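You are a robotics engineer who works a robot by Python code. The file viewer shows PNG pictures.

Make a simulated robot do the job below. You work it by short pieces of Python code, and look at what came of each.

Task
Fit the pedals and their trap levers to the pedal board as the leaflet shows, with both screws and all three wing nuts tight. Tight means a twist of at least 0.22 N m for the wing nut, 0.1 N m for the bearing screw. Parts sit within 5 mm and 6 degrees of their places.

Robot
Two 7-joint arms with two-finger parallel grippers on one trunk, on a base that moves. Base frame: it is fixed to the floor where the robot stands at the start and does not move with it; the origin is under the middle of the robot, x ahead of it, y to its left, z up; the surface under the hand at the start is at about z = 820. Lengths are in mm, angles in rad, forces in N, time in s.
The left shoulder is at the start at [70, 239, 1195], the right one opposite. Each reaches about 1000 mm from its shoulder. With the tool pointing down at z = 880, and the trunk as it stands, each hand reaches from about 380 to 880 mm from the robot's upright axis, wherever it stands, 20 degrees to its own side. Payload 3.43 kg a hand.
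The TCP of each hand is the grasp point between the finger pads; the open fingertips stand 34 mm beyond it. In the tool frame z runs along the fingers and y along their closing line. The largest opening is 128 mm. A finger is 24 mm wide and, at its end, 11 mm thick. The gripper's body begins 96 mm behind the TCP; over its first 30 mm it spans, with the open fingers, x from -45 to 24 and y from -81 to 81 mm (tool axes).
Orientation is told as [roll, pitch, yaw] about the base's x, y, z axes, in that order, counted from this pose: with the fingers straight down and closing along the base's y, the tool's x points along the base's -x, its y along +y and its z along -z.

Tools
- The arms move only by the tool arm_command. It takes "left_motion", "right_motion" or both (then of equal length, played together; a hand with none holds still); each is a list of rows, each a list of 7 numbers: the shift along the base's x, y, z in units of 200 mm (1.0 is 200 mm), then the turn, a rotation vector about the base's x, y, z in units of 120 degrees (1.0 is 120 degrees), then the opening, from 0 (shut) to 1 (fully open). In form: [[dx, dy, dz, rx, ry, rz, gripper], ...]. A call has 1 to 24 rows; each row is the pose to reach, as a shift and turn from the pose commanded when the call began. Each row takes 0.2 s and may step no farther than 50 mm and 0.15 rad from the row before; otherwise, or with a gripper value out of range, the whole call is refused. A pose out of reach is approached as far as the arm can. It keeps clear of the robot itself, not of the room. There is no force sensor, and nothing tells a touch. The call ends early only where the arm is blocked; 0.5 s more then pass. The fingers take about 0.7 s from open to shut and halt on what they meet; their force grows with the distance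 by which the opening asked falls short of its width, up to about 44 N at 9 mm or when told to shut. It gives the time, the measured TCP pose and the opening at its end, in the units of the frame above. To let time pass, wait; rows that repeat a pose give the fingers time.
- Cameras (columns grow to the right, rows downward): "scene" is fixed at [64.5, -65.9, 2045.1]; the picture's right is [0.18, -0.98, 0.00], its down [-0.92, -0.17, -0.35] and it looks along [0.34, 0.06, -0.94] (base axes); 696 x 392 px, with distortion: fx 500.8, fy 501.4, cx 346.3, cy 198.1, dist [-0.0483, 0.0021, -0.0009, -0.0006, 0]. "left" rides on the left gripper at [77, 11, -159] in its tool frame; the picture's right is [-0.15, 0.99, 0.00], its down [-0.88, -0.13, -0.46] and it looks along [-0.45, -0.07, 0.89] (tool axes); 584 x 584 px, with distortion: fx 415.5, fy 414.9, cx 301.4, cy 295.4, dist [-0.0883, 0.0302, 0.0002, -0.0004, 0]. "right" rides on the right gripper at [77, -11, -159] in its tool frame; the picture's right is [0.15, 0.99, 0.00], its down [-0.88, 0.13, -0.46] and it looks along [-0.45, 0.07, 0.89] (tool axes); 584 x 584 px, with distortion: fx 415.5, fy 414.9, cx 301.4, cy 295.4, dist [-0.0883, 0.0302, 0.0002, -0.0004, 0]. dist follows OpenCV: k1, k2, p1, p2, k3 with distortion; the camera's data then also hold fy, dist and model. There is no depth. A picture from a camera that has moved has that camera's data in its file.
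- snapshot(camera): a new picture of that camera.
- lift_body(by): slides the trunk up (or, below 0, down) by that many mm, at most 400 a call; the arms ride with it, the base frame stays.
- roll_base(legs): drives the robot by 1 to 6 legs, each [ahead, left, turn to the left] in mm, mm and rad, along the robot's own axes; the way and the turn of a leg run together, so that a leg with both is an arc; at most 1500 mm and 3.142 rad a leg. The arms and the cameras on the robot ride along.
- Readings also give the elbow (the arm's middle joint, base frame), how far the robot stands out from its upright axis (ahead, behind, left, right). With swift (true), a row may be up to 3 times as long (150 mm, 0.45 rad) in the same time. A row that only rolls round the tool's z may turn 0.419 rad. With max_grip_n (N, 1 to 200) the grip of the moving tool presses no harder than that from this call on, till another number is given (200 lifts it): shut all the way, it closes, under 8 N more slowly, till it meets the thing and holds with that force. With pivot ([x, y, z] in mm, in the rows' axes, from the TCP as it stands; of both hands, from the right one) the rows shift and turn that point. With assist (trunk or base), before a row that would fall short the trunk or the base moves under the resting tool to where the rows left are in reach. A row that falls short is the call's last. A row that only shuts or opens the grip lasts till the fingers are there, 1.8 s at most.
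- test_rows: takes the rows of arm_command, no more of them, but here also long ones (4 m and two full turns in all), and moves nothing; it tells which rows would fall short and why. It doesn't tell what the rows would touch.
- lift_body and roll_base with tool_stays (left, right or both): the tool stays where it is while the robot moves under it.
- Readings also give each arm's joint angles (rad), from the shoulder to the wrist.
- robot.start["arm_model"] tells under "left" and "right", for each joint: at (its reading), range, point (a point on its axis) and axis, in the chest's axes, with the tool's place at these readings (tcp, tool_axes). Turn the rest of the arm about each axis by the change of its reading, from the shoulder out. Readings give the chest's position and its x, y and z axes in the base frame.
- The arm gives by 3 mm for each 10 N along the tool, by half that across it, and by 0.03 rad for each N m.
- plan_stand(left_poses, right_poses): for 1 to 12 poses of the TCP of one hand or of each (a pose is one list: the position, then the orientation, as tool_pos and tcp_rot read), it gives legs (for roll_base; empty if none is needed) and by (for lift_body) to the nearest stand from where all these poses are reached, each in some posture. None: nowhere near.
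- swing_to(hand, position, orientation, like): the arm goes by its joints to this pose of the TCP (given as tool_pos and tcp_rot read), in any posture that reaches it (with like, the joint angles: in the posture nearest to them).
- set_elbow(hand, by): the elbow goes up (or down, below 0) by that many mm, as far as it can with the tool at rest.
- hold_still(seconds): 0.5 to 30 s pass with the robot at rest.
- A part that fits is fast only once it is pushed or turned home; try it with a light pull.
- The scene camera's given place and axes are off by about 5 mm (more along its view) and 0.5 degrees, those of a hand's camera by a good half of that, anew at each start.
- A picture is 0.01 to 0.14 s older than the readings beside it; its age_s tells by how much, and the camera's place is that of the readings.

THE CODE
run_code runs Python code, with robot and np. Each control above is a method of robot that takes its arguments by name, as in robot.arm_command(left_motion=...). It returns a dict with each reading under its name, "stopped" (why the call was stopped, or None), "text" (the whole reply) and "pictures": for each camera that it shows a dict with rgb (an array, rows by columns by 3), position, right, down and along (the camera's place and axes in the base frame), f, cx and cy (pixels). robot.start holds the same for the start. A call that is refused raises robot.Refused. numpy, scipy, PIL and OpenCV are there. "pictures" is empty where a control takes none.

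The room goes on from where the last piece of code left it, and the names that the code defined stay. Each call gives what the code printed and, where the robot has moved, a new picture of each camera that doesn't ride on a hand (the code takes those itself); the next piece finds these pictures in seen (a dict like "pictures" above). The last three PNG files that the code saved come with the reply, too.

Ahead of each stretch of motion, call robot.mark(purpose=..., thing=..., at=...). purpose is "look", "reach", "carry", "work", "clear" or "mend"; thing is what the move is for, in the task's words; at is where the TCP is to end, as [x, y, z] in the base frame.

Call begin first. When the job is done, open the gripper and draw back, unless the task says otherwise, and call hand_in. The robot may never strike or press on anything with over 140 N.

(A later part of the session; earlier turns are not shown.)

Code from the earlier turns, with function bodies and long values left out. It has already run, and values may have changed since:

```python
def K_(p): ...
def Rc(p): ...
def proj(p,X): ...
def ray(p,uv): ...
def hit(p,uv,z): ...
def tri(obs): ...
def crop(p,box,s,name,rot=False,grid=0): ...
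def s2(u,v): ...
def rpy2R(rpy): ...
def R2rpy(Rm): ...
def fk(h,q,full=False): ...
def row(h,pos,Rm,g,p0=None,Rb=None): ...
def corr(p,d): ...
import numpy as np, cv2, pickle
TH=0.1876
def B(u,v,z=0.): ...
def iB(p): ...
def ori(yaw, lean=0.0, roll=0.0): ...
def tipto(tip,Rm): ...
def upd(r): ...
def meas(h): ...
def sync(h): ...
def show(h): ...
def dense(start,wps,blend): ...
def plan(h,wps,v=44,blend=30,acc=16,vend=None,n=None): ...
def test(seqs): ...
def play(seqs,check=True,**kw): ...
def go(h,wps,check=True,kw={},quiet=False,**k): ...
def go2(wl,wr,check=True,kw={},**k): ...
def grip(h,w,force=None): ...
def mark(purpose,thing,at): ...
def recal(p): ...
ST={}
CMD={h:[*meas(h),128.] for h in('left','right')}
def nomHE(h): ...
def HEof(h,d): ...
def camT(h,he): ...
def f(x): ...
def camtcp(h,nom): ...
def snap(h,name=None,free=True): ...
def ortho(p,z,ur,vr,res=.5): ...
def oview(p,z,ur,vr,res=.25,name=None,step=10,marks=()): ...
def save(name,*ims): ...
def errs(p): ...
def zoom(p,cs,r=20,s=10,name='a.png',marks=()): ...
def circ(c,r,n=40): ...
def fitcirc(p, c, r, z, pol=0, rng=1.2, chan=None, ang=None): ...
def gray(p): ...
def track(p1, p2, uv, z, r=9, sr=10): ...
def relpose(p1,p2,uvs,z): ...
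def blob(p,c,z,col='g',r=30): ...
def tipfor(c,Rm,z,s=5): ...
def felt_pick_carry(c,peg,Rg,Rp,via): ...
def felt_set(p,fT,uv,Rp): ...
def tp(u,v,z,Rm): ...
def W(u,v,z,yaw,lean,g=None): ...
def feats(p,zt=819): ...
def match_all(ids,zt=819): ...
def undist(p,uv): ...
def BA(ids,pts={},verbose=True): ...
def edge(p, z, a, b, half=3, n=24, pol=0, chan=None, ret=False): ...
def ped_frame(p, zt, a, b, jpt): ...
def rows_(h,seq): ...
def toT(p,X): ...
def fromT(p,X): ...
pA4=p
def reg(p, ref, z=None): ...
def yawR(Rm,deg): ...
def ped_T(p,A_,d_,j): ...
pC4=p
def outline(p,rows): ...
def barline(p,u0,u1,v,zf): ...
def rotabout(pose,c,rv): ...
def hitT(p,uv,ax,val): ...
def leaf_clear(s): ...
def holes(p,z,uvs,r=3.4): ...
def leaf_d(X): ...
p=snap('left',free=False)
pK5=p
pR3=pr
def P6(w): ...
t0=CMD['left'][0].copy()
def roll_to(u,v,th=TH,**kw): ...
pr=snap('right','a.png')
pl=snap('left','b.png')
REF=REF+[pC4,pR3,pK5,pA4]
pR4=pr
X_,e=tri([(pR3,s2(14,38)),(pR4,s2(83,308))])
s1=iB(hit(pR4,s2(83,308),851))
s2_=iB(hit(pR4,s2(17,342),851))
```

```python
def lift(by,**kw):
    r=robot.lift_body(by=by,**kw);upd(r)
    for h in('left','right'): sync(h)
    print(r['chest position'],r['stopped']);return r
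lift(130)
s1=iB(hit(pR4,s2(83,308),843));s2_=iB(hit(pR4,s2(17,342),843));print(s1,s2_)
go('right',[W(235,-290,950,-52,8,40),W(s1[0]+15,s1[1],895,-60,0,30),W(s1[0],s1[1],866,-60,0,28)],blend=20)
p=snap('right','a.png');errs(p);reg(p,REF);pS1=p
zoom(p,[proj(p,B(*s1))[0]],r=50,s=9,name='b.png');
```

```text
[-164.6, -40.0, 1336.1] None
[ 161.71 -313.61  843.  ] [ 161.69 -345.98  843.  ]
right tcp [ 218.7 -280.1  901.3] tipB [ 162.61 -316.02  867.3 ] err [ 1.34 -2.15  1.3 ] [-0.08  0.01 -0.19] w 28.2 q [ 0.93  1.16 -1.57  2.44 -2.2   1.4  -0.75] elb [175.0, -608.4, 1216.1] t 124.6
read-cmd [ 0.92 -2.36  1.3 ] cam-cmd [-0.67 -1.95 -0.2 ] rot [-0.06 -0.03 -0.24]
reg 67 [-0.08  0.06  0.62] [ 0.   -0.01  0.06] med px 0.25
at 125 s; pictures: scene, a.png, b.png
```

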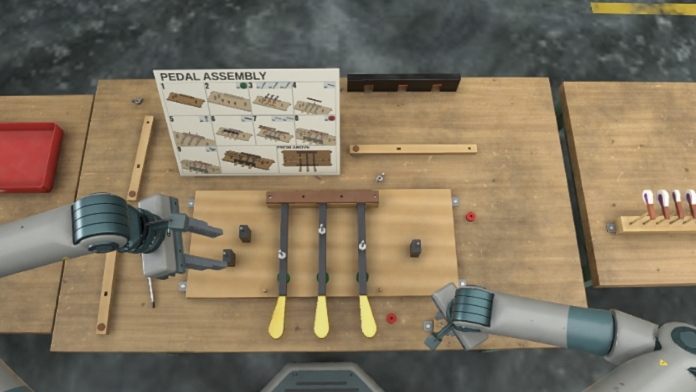

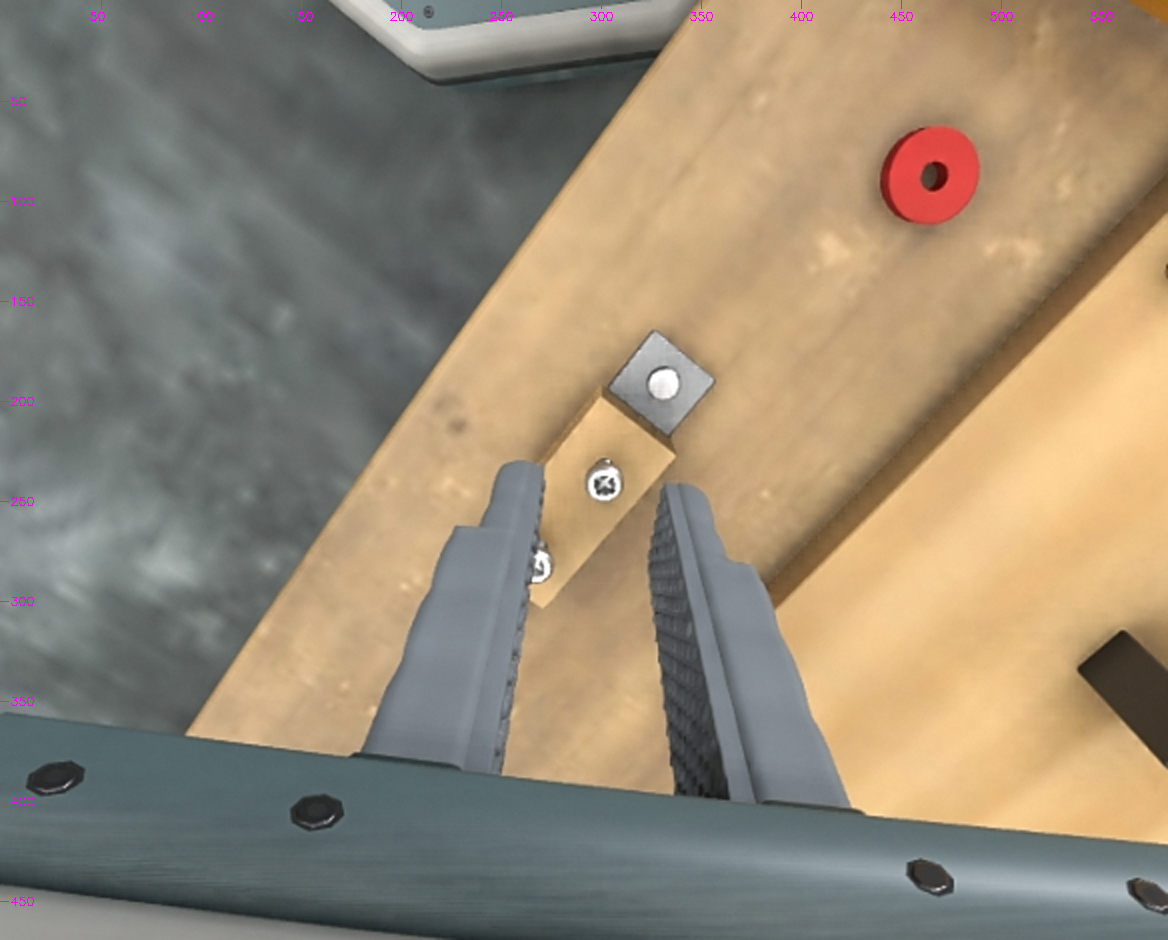

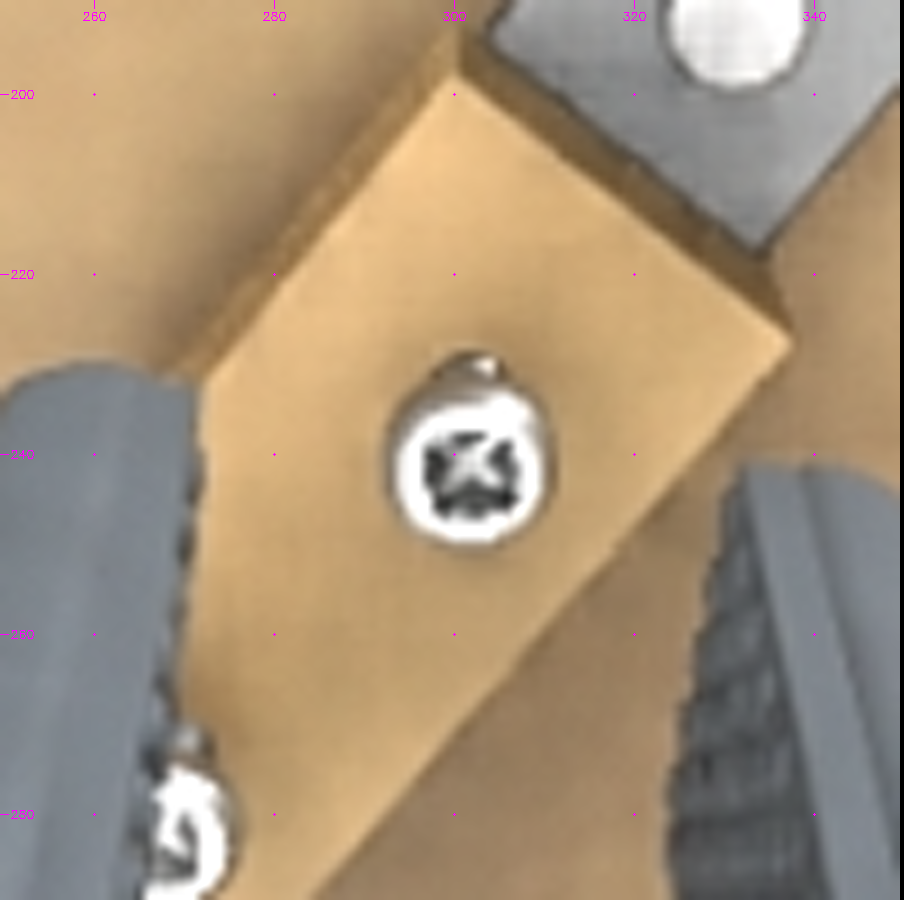

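```python
X_,e=tri([(pR3,(6.5,18.3)),(pR4,s2(83,308)),(pS1,(301.8,242.2))]);print(iB(X_),e);SC1=X_
X_,e=tri([(pR3,(40.5,29.5)),(pR4,s2(146,321)),(pS1,(337.5,227.5))]);print(iB(X_),e)
X_,e=tri([(pR3,(21.2,5.3)),(pR4,s2(120,275)),(pS1,(300.3,197.5))]);print(iB(X_),e)
c=iB(SC1)
mk=lambda q:[proj(q,circ(B(c[0],c[1],z),r)) for z,r in((c[2],4.2),(c[2]-5.5,5),(829,2.5))]
save('a.png',*zoom(pR3,[(15,22)],r=15,s=16,name=None,marks=mk(pR3)),*zoom(pR4,[(43,155)],r=15,s=16,name=None,marks=mk(pR4)),*zoom(pS1,[(302,240)],r=15,s=16,name=None,marks=mk(pS1)))
```

```text
[ 162.85 -313.18  844.84] [0.26, 0.31, 0.42]
[ 175.72 -296.5   831.38] [1.27, 2.23, 1.36]
[ 149.19 -297.17  830.23] [0.32, 0.53, 0.28]
at 125 s; pictures: a.png
```

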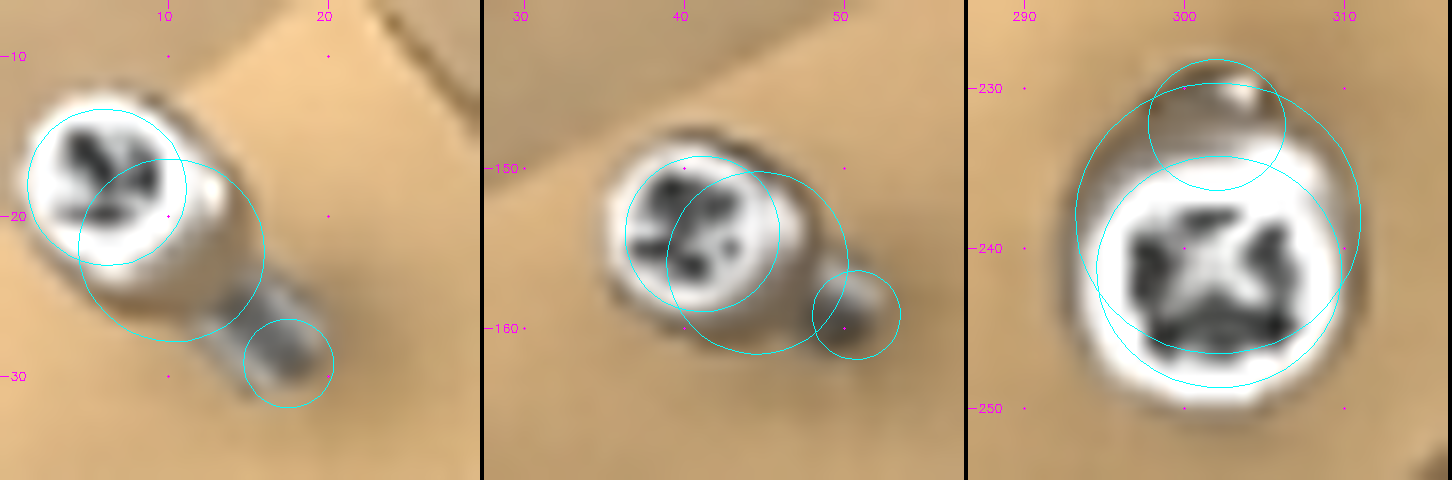

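```python
def adopt(p): CMD[p['h']][0]=p['tp'].copy()
adopt(pS1);c=iB(hit(pS1,(301.8,242.0),844.6));print(c)
go('right',[W(c[0],c[1],850,-60,0,24),W(c[0],c[1],837.5,-60,0,22)],v=12,blend=4)
p=snap('right',free=False);errs(p);reg(p,REF);pS2=p;print(iB(p['tp']+34*p['tR'][:,2]))
z1=zoom(p,[(298,262)],r=30,s=10,name=None)
print('screw in tool',toT(p,B(c[0],c[1],844.6)))
grip('right',0,200)
p=snap('right',free=False);errs(p);reg(p,REF);pS3=p
save('a.png',*z1,*zoom(p,[(298,262)],r=30,s=10,name=None))
```

```text
[ 162.92 -313.59  844.6 ]
right tcp [ 217.8 -277.5  871.8] tipB [ 162.18 -313.31  837.8 ] err [-0.74  0.2   0.3 ] [-0.12  0.05 -0.2 ] w 22.1 q [ 0.92  1.13 -1.62  2.39 -2.25  1.36 -0.74] elb [177.3, -598.8, 1201.5] t 126.1
read-cmd [-0.69  0.34  0.3 ] cam-cmd [ 0.26  1.18 -0.63] rot [-0.12  0.02 -0.25]
reg 59 [-1.25  0.45  0.48] [0.03 0.01 0.06] med px 0.27
[ 161.43 -312.44  837.81]
screw in tool [-1.74  0.71 27.22]
right tcp [ 218.8 -275.5  872. ] tipB [ 163.54 -311.54  838.  ] err [0.26 2.2  0.5 ] [-0.12  0.05 -0.2 ] w 9.7 q [ 0.92  1.13 -1.62  2.4  -2.25  1.36 -0.74] elb [181.4, -600.7, 1199.5] t 126.7
read-cmd [0.66 2.12 0.5 ] cam-cmd [-1.24  0.52 -0.39] rot [-0.16  0.11 -0.2 ]
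reg 65 [-1.29  1.31  0.49] [-0.01  0.01 -0.01] med px 0.26
at 127 s; pictures: scene, a.png
```

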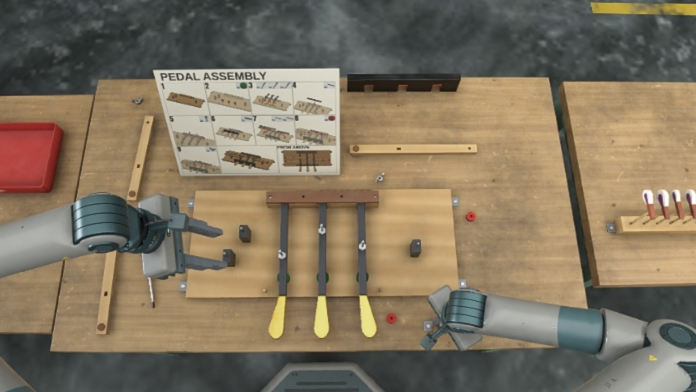

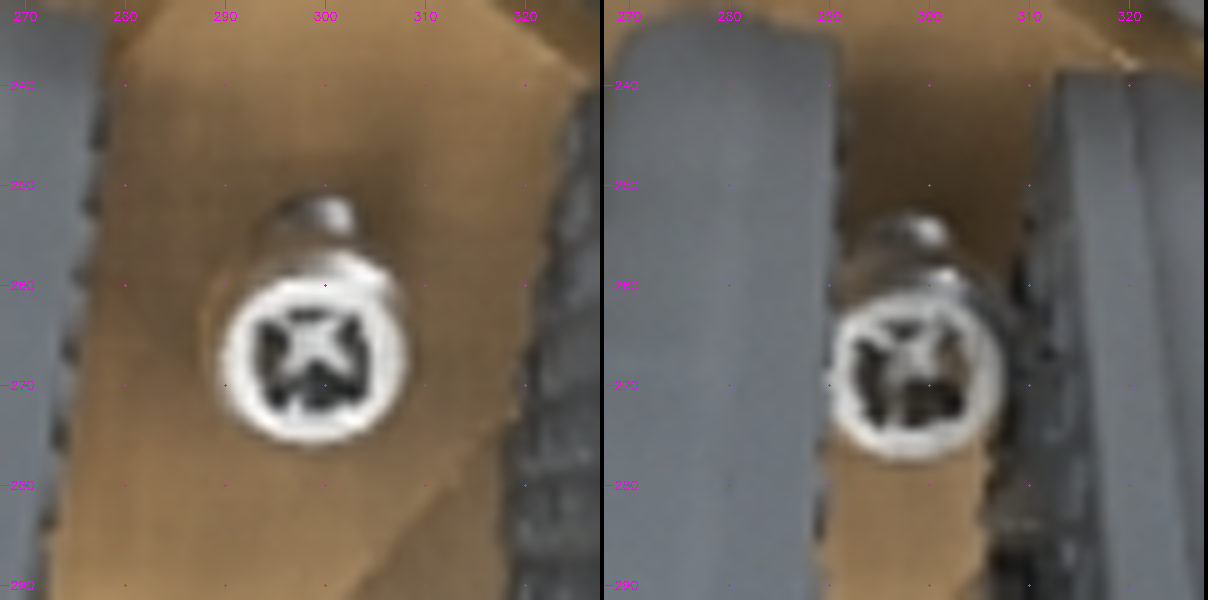

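```python
hd=hit(pS3,(298.2,269.2),844.6);hdT=toT(pS3,hd);print(hdT)
HL=B(474.7,12.9,876.1);HR=B(474.3,-82,876.1)
Rs=ori(20,0);end=HL+[0,0,42]-Rs@hdT
mark('carry','bearing screw',end-[0,0,25])
t0=CMD['right'][0].copy()
wps=[[t0+[0,0,45],None,0],W(230,-270,940,-52,0,0),W(330,-170,985,-30,0,0),W(470,-20,975,15,0,0),[end+[0,0,25],Rs,0],[end,Rs,0]]
go('right',wps,blend=20)
p=snap('right','a.png');errs(p);reg(p,REF);pS4=p
zoom(p,[(298,255)],r=35,s=12,name='b.png',marks=[proj(p,circ(HL,3.3))]+[proj(p,circ(fromT(p,hdT+[0,0,a]),r)) for a,r in((0,4.2),(24.5,2.5))]);
```

```text
[-3.29  0.4  27.45]
right tcp [461.  102.3 944.4] tipB [472.03  14.72 910.4 ] err [-0.34  3.13 -1.15] [ 0.33 -0.    0.02] w 9.7 q [ 1.32  0.16 -1.58  1.33 -1.8   1.46 -2.31] elb [358.0, -221.5, 1226.0] t 131.3
read-cmd [ 0.25  3.13 -1.15] cam-cmd [ 0.45  3.04 -1.96] rot [ 0.29 -0.08  0.01]
reg 82 [-0.42  0.34 -1.39] [0.02 0.03 0.01] med px 0.11
at 131 s; pictures: scene, a.png, b.png
```

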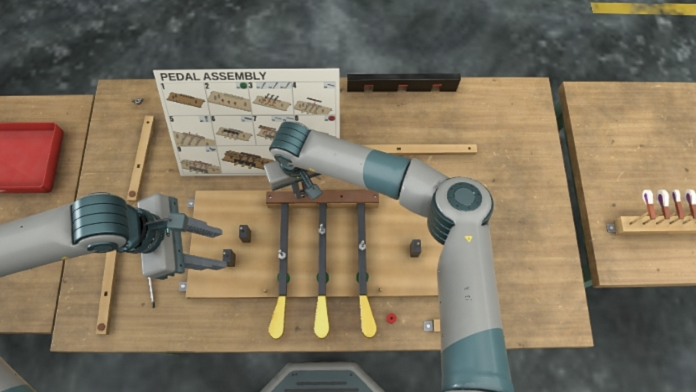

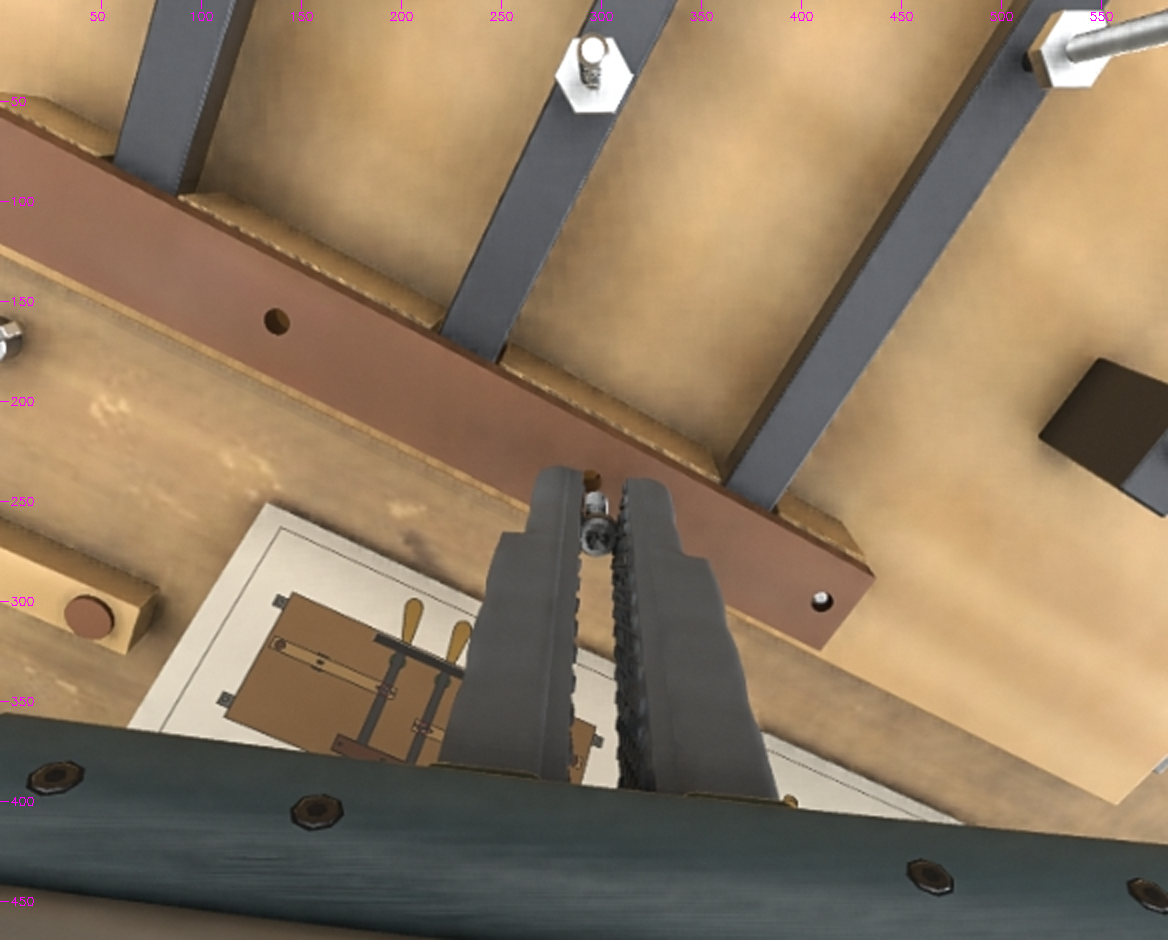

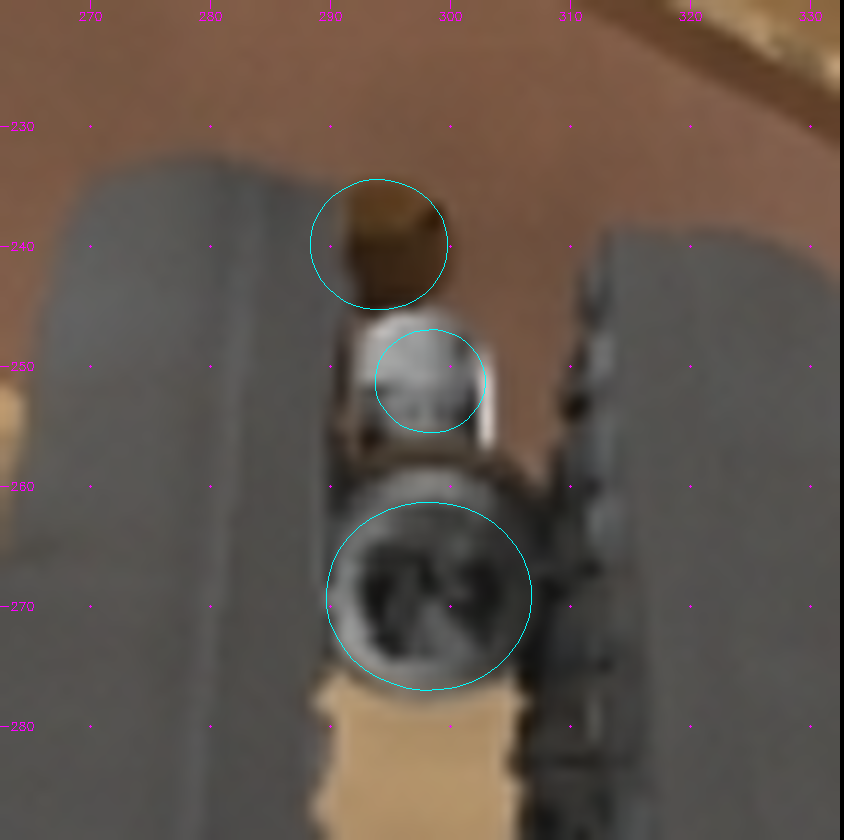

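```python
tipT=hitT(pS4,(297.9,250.7),2,27.45+25);print(tipT,hitT(pS4,(298.1,269),2,27.45))
hl=hit(pS4,(294.4,239.8),876.1);print(iB(hl),iB(fromT(pS4,tipT)))
d=hl+[0,0,2.5]-fromT(pS4,tipT);print(iB(d))
t0=CMD['right'][0].copy()
go('right',[[t0+d*[1,1,.5],None,0],[t0+d,None,0]],v=6,blend=1)
p=snap('right');errs(p);reg(p,REF);pS5=p;print(iB(fromT(p,tipT)))
zoom(p,[(298,255)],r=25,s=16,name='b.png',marks=[proj(p,circ(hl,3.3)),proj(p,circ(fromT(p,tipT),3))]);
```

```text
[-3.2   0.16 52.45] [-3.2   0.34 27.45]
[474.56  13.06 876.1 ] [474.55  15.32 890.68]
[  0.    -2.26 -12.08]
right tcp [461.5  98.8 931.9] tipB [471.87  11.19 897.9 ] err [-0.11 -0.21 -0.53] [ 0.33 -0.    0.02] w 9.7 q [ 1.31  0.16 -1.59  1.32 -1.81  1.44 -2.31] elb [357.4, -224.2, 1218.6] t 132.3
read-cmd [-0.15 -0.19 -0.53] cam-cmd [-1.09 -0.52 -0.22] rot [ 0.32 -0.08 -0.04]
reg 77 [-0.43 -0.19 -0.46] [-0.    0.02  0.05] med px 0.12
[474.13  12.29 879.29]
at 132 s; pictures: scene, b.png
```

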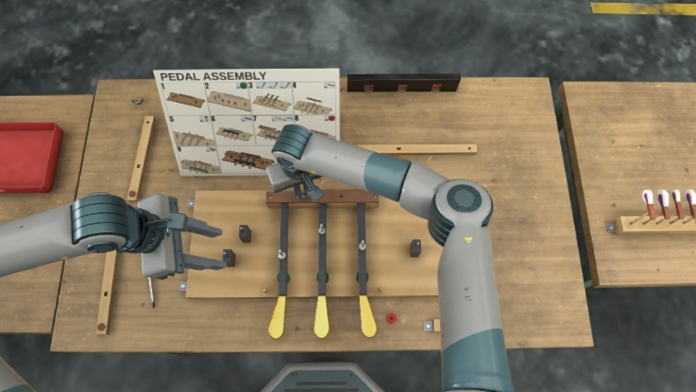

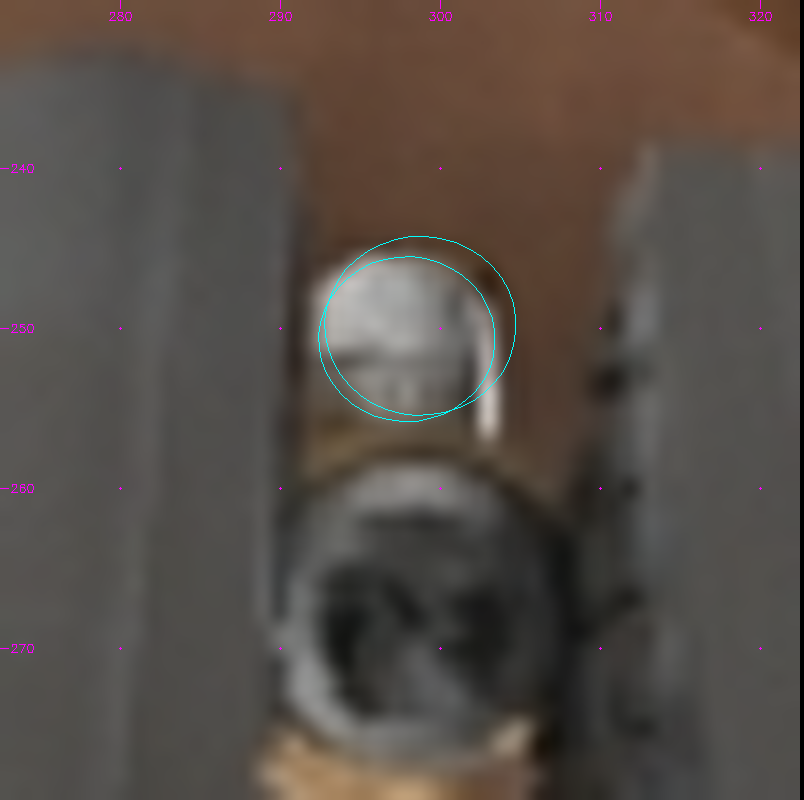

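```python
t0=CMD['right'][0].copy()
go('right',[[t0+B(.4,.7,-1.5),None,0],[t0+B(.4,.7,-8),None,0]],v=3,blend=0)
p=snap('right',free=False);errs(p);reg(p,REF);pS6=p;print(iB(fromT(p,tipT)))
zoom(p,[(298,255)],r=25,s=16,name='b.png',marks=[proj(p,circ(hl,3.3)),proj(p,circ(fromT(p,hdT),4.2))]);
```

```text
right tcp [460.7 100.6 925.4] tipB [471.42  13.11 891.4 ] err [-0.81  1.13  1.22] [ 0.33 -0.    0.02] w 9.7 q [ 1.3   0.16 -1.59  1.31 -1.82  1.43 -2.32] elb [355.2, -221.0, 1213.6] t 133.2
read-cmd [-0.59  1.27  1.22] cam-cmd [-0.75 -0.46  0.7 ] rot [ 0.31 -0.11  0.  ]
reg 75 [ 0.54 -0.36  0.35] [-0.02  0.    0.02] med px 0.1
[474.88  13.21 873.06]
at 133 s; pictures: scene, b.png
```

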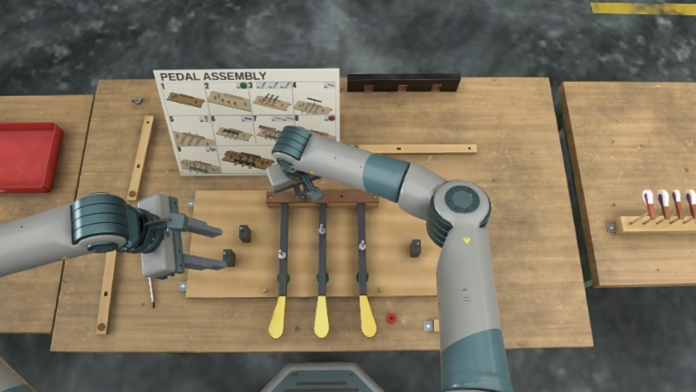

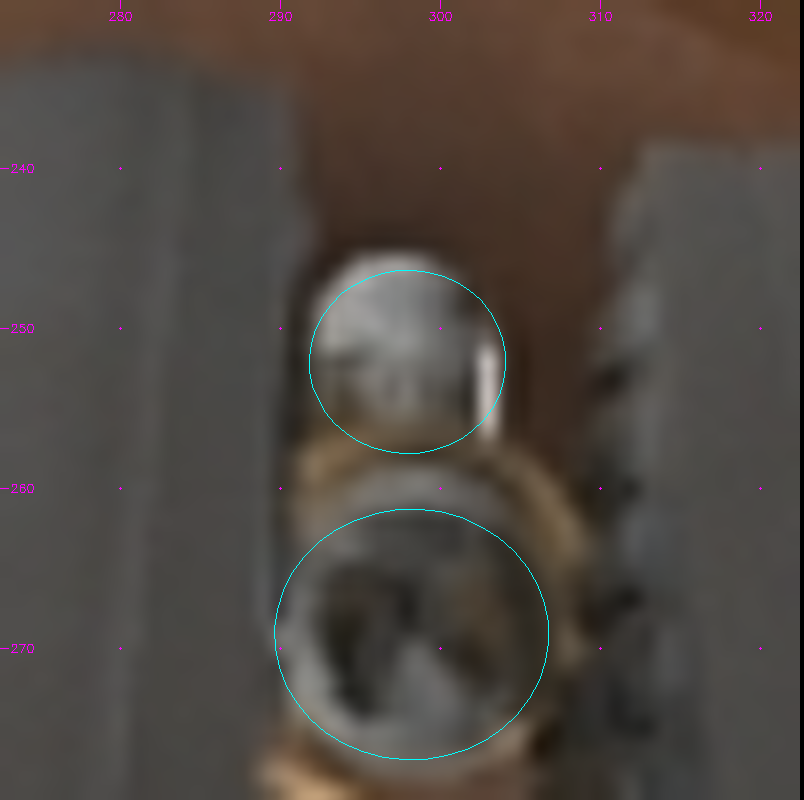

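```python
t0=CMD['right'][0].copy()
go('right',[[t0+B(0,0,-8),None,0]],v=3,blend=0)
p=snap('right',free=False);errs(p);reg(p,REF);pS7=p;print(iB(fromT(p,tipT)))
zoom(p,[(298,255)],r=25,s=16,name='b.png',marks=[proj(p,circ(hl,3.3)),proj(p,circ(fromT(p,hdT),4.2))]);
```

```text
right tcp [463.8  99.5 918.1] tipB [474.26  11.45 884.1 ] err [2.29 0.03 1.92] [ 0.33 -0.    0.02] w 9.7 q [ 1.29  0.15 -1.6   1.29 -1.82  1.42 -2.33] elb [356.0, -217.9, 1212.2] t 134.1
read-cmd [ 2.25 -0.39  1.92] cam-cmd [ 1.94 -0.89  0.07] rot [ 0.33 -0.13  0.01]
reg 75 [-1.5   0.33 -0.21] [0.   0.02 0.04] med px 0.13
[475.61  12.89 864.53]
at 134 s; pictures: scene, b.png
```

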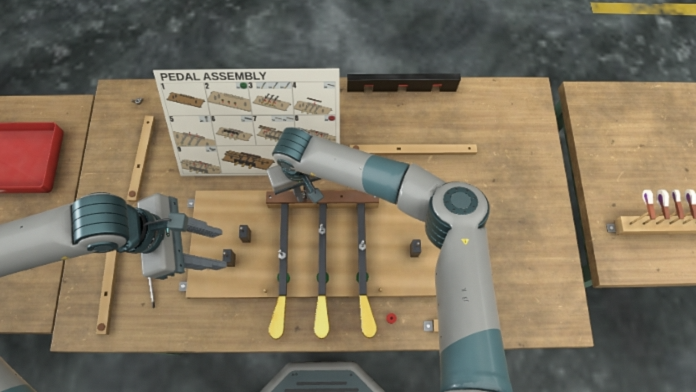

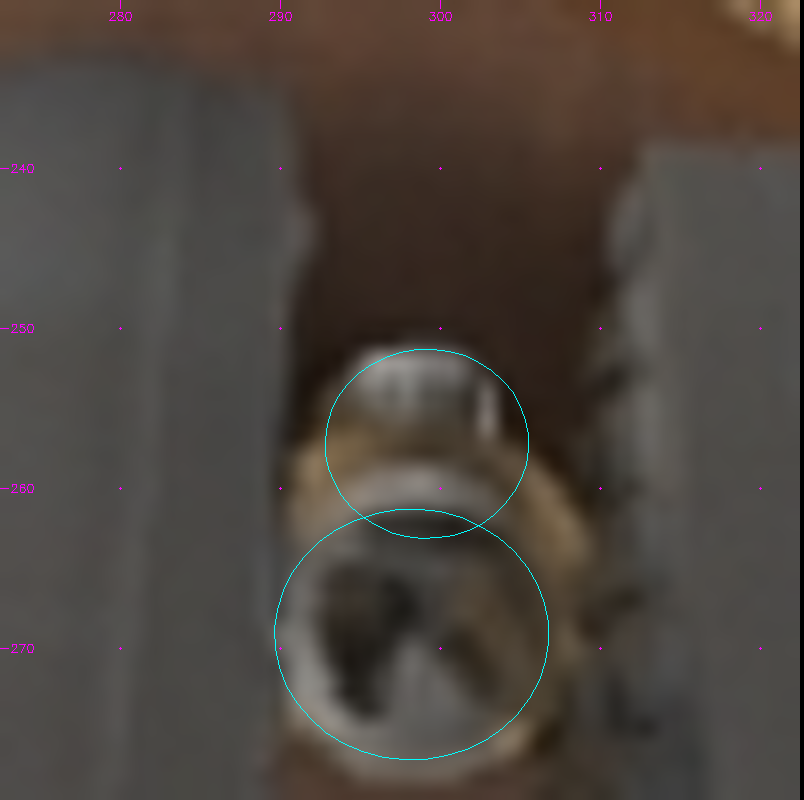

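```python
t0=CMD['right'][0].copy()
go('right',[[t0+B(-.4,0,-4.5),None,0]],v=3,blend=0)
p=snap('right',free=False);errs(p);reg(p,REF);pS8=p;print(iB(fromT(p,tipT)))
zoom(p,[(298,255)],r=25,s=16,name='b.png',marks=[proj(p,circ(hl,3.3)),proj(p,circ(fromT(p,hdT),4.2))]);
```

```text
right tcp [462.4 100.8 913.6] tipB [473.12  12.99 879.6 ] err [1.28 1.41 1.92] [ 0.33 -0.    0.02] w 9.7 q [ 1.28  0.15 -1.6   1.29 -1.83  1.42 -2.33] elb [353.4, -217.4, 1211.0] t 134.7
read-cmd [1.52 1.15 1.92] cam-cmd [1.24 0.21 0.65] rot [ 0.31 -0.05  0.02]
reg 73 [-0.28 -0.72 -0.05] [-0.01  0.   -0.03] med px 0.13
[475.66  13.12 860.47]
at 135 s; pictures: scene, b.png
```

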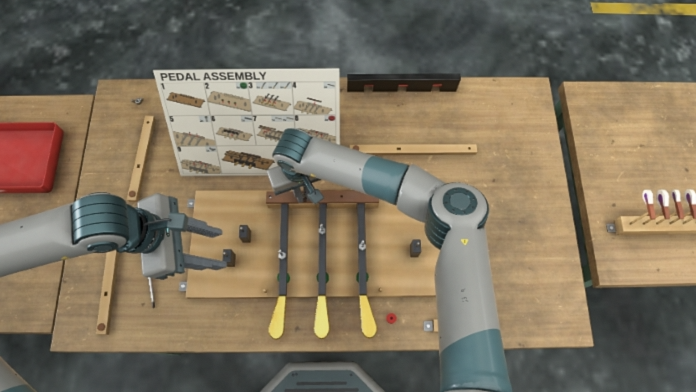

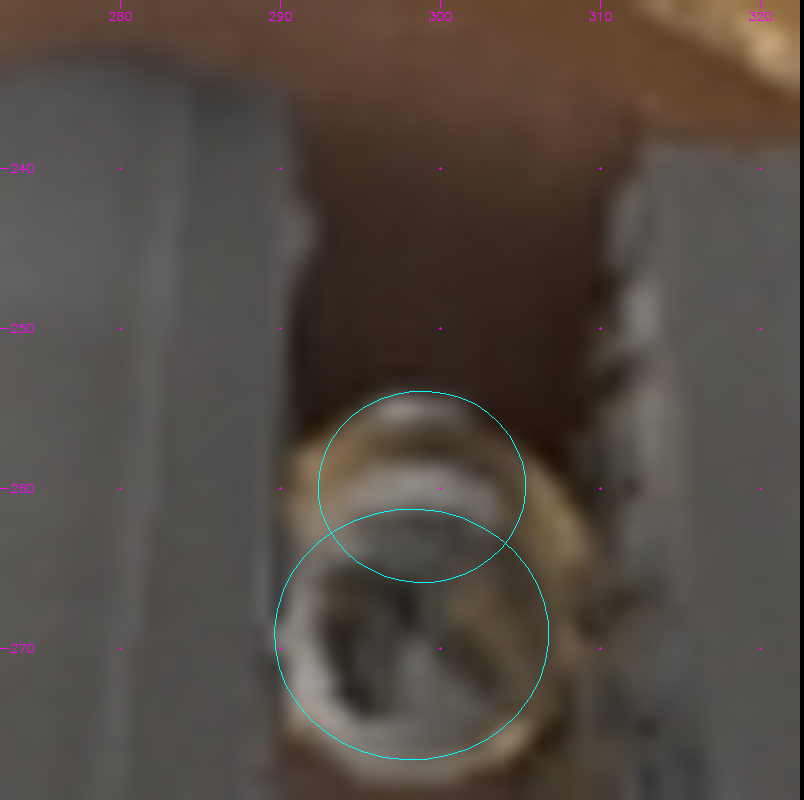

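```python
mark('clear','bearing screw',CMD['right'][0]+[0,0,80])
grip('right',28)
p=snap('right',free=False);errs(p);reg(p,REF);pS9=p
zoom(p,[(298,258)],r=22,s=16,name='b.png',marks=[proj(p,circ(np.r_[hl[:2],z],r)) for z,r in((885,4.2),(881,4.2),(876.1,3.3))]);
print(iB(p['position']))
```

```text
right tcp [462.2 100.8 913.2] tipB [472.95  12.96 879.2 ] err [1.08 1.41 1.52] [ 0.24 -0.06  0.13] w 28.3 q [ 1.28  0.15 -1.6   1.29 -1.83  1.42 -2.33] elb [352.8, -218.7, 1211.6] t 135.3
read-cmd [1.32 1.18 1.52] cam-cmd [0.92 1.28 1.52] rot [ 0.17 -0.1   0.11]
reg 72 [-0.84 -0.6  -0.29] [-0.01  0.02 -0.  ] med px 0.12
[ 402.86  -24.94 1072.54]
at 135 s; pictures: scene, b.png
```

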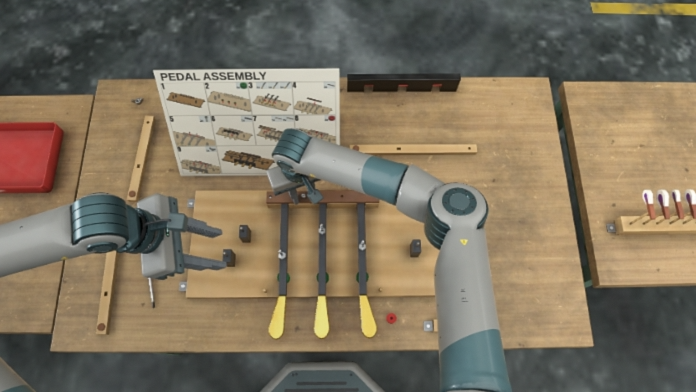

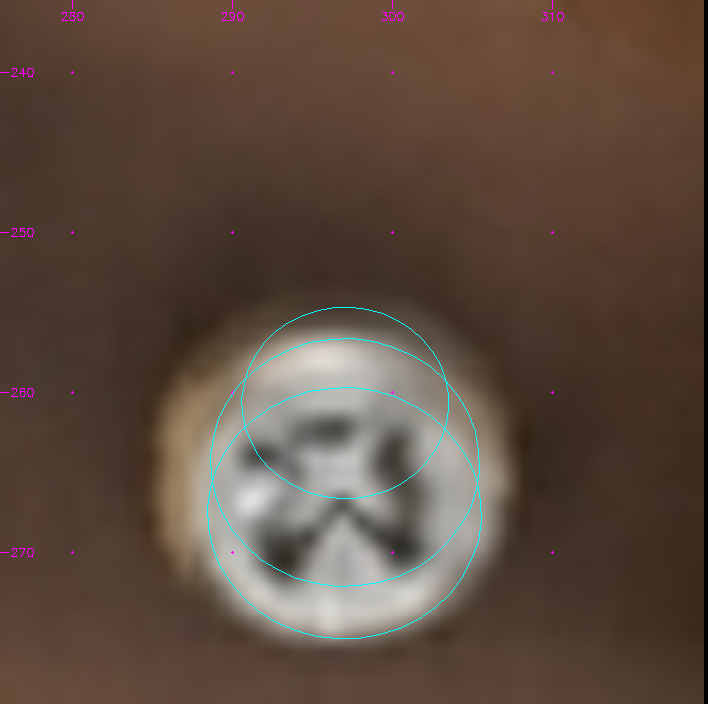

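```python
s2c=iB(hit(pR4,s2(17,342),844.6))+[.4,-.4,0];print(s2c)
mark('reach','bearing screw',W(s2c[0],s2c[1],838,-60,0)[0])
t0=CMD['right'][0].copy()
go('right',[[t0+[0,0,95],None,28],W(330,-200,985,-35,0,28),W(225,-310,945,-62,0,28),W(s2c[0]+12,s2c[1],893,-70,0,28),W(s2c[0],s2c[1],855,-70,0,26)],blend=20)
p=snap('right','a.png');errs(p);reg(p,REF);pT1=p
zoom(p,[proj(p,B(*s2c))[0]],r=25,s=14,name='b.png',marks=[proj(p,circ(B(*s2c),4.2))]);
```

```text
[ 162.9  -345.66  844.6 ]
right tcp [ 225.9 -310.4  890.9] tipB [ 164.11 -347.06  856.9 ] err [ 1.39 -1.19  1.9 ] [ 0.06 -0.1  -0.22] w 26.6 q [ 0.92  1.23 -1.57  2.4  -2.19  1.33 -0.67] elb [153.0, -624.2, 1225.3] t 140.2
read-cmd [ 1.14 -1.43  1.9 ] cam-cmd [ 2.31 -0.58 -0.16] rot [ 0.01 -0.08 -0.28]
reg 39 [-0.26  0.71  0.16] [-0.03 -0.06  0.28] med px 0.33
at 140 s; pictures: scene, a.png, b.png
```

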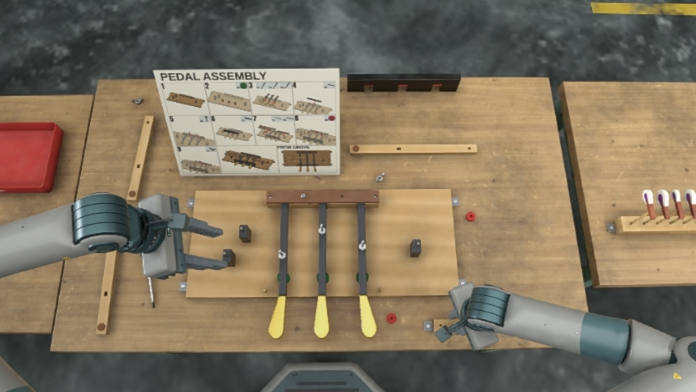

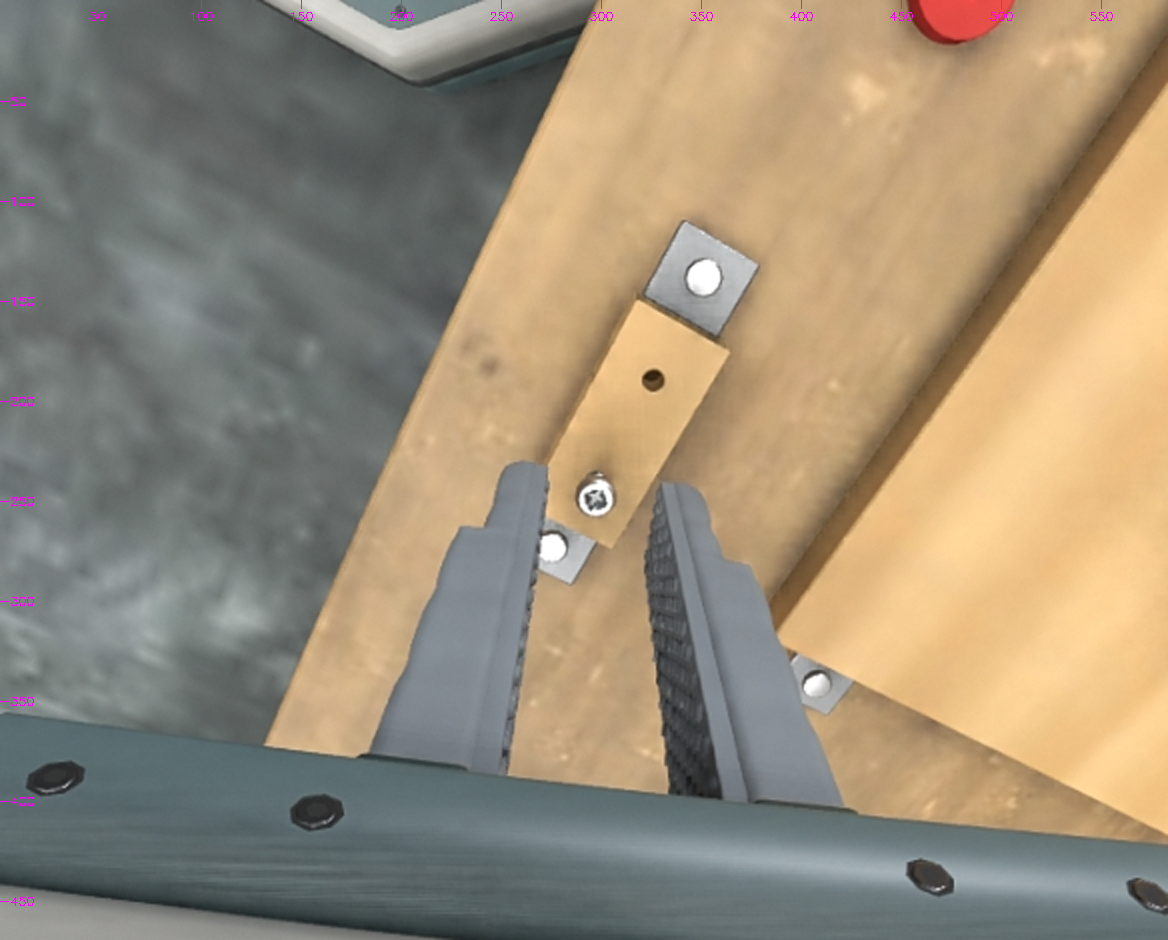

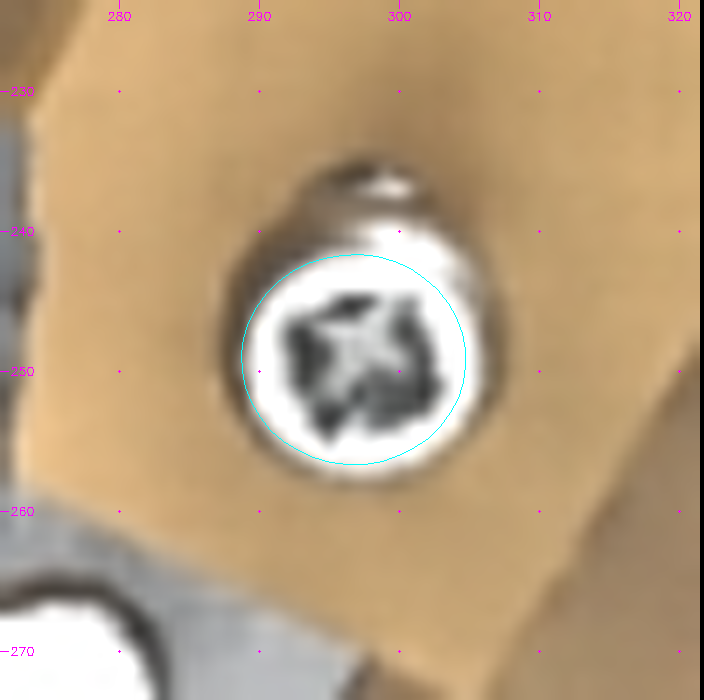

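```python
adopt(pT1);c=iB(hit(pT1,(297.3,249.6),844.6));print(c)
go('right',[W(c[0],c[1],848,-70,0,23),W(c[0],c[1],838,-70,0,22)],v=10,blend=3)
grip('right',0,200)
p=snap('right',free=False);errs(p);reg(p,REF);pT3=p
hdT=toT(p,B(c[0],c[1],844.6));hdT[1]=.35;print(hdT)
z1=zoom(p,[(298,258)],r=25,s=14,name=None,marks=[proj(p,circ(fromT(p,hdT),4.2))])
Rs=ori(0,0);end=HR+[0,0,39]-Rs@hdT
mark('carry','bearing screw',end-[0,0,30])
t0=CMD['right'][0].copy()
go('right',[[t0+[0,0,45],None,0],W(230,-310,940,-62,0,0),W(330,-220,985,-35,0,0),W(465,-100,975,-3,0,0),[end+[0,0,25],Rs,0],[end,Rs,0]],blend=20)
p=snap('right','a.png');errs(p);reg(p,REF);pT4=p
save('b.png',*z1,*zoom(p,[(298,253)],r=25,s=14,name=None,marks=[proj(p,circ(HR,3.3))]+[proj(p,circ(fromT(p,hdT+[0,0,a]),r)) for a,r in((0,4.2),(25,3))]))
```

```text
[ 163.27 -345.71  844.6 ]
right tcp [ 225.4 -310.7  872. ] tipB [ 163.5  -347.29  838.  ] err [ 0.52 -1.51  0.  ] [ 0.    0.   -0.22] w 22.6 q [ 0.89  1.22 -1.59  2.37 -2.23  1.3  -0.67] elb [155.4, -622.0, 1219.4] t 141.0
right tcp [ 225.2 -310.9  872.2] tipB [ 163.27 -347.45  838.2 ] err [ 0.32 -1.71  0.2 ] [ 0.    0.   -0.22] w 9.4 q [ 0.89  1.22 -1.59  2.37 -2.23  1.3  -0.67] elb [155.4, -622.0, 1219.4] t 141.6
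read-cmd [-0.01 -1.74  0.2 ] cam-cmd [ 0.24 -1.09 -0.98] rot [-0.01  0.01 -0.27]
reg 33 [-0.67  2.03  0.13] [ 0.   -0.01  0.15] med px 0.27
[-0.76  0.35 27.14]
right tcp [480.3   8.4 941.7] tipB [473.51 -81.29 907.7 ] err [-0.29  0.99 -0.54] [ 0.08 -0.1  -0.21] w 9.6 q [ 1.3   0.36 -1.55  1.47 -1.82  1.46 -2.02] elb [359.6, -308.7, 1223.1] t 145.9
read-cmd [-0.1   1.03 -0.54] cam-cmd [-1.01 -0.73 -1.27] rot [ 0.09 -0.07 -0.23]
reg 64 [-0.55  0.18 -1.19] [ 0.01  0.01 -0.01] med px 0.15
at 146 s; pictures: scene, a.png, b.png
```

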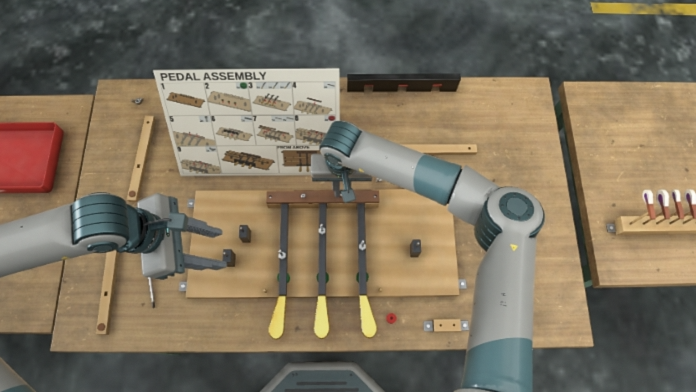

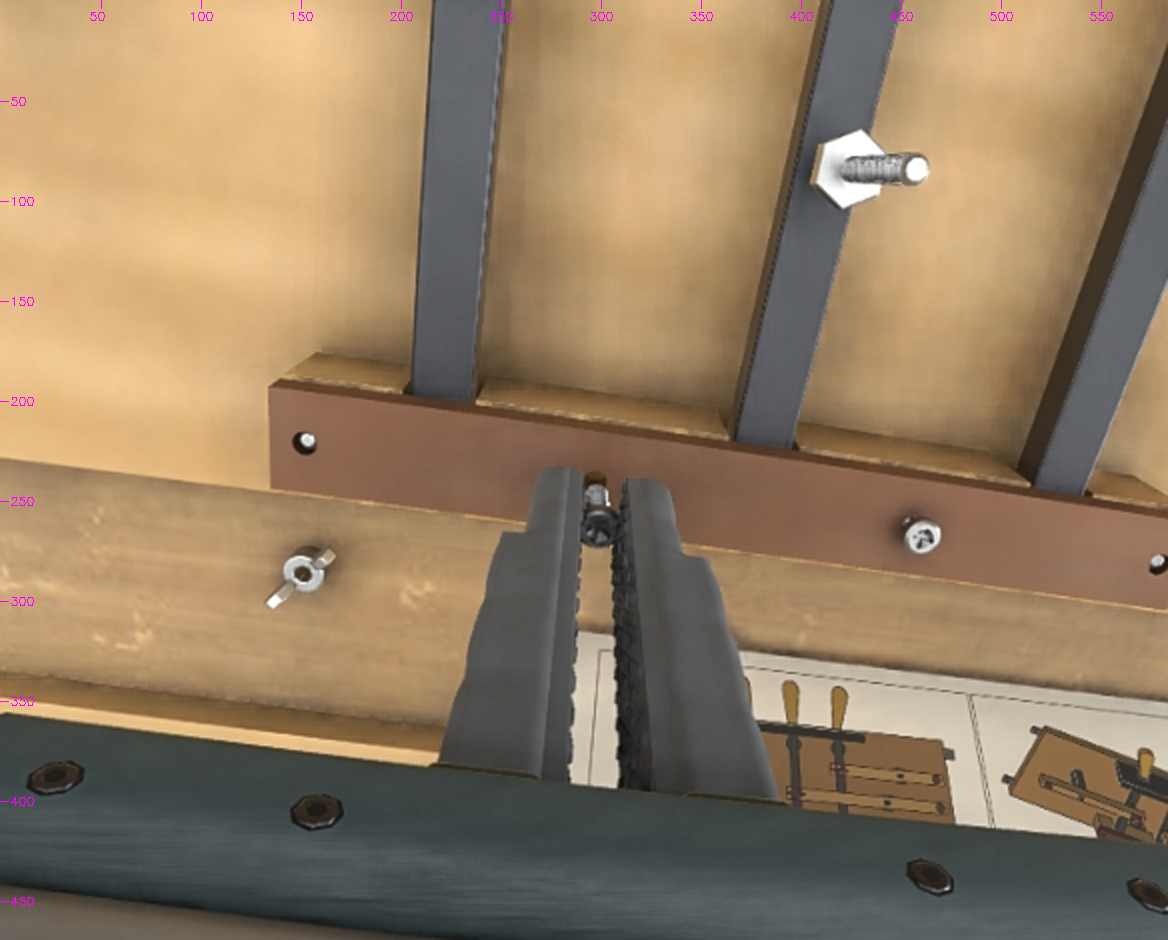

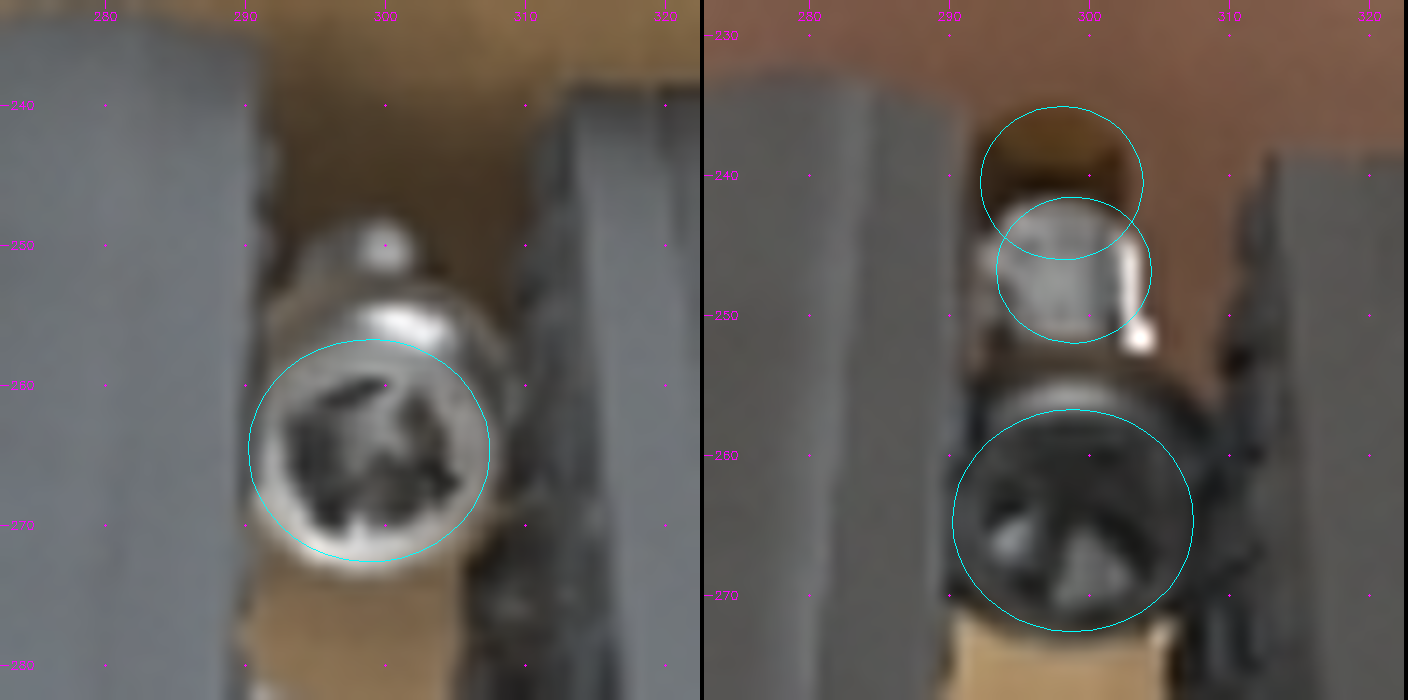

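```python
tipT=hitT(pT4,(298.2,246.7),2,27.14+25);print(tipT)
hr=hit(pT4,(297.3,240.6),876.1);print(iB(hr),iB(fromT(pT4,tipT)))
d=hr+[0,0,1.5]-fromT(pT4,tipT);print(iB(d))
t0=CMD['right'][0].copy()
go('right',[[t0+d*[1,1,.5],None,0],[t0+d,None,0]],v=6,blend=1)
p=snap('right');errs(p);reg(p,REF);pT5=p;d=hr-fromT(p,tipT);print(iB(d))
zoom(p,[(298,255)],r=25,s=16,name='b.png',marks=[proj(p,circ(hr,3.3)),proj(p,circ(fromT(p,tipT),3))]);
```

```text
[-0.77 -0.03 52.14]
[474.37 -82.4  876.1 ] [473.44 -82.01 888.31]
[  0.93  -0.4  -10.71]
right tcp [481.7   7.2 930.4] tipB [474.59 -82.73 896.4 ] err [ 0.51 -0.02 -0.53] [ 0.06  0.01 -0.21] w 9.6 q [ 1.28  0.36 -1.56  1.45 -1.83  1.45 -2.03] elb [355.1, -309.2, 1219.5] t 146.7
read-cmd [ 0.5  -0.12 -0.53] cam-cmd [ 0.51 -0.31 -0.34] rot [ 0.06  0.01 -0.27]
reg 62 [-0.69  0.16 -0.04] [ 0.04  0.01 -0.03] med px 0.11
[-0.11  0.16 -2.35]
at 147 s; pictures: scene, b.png
```

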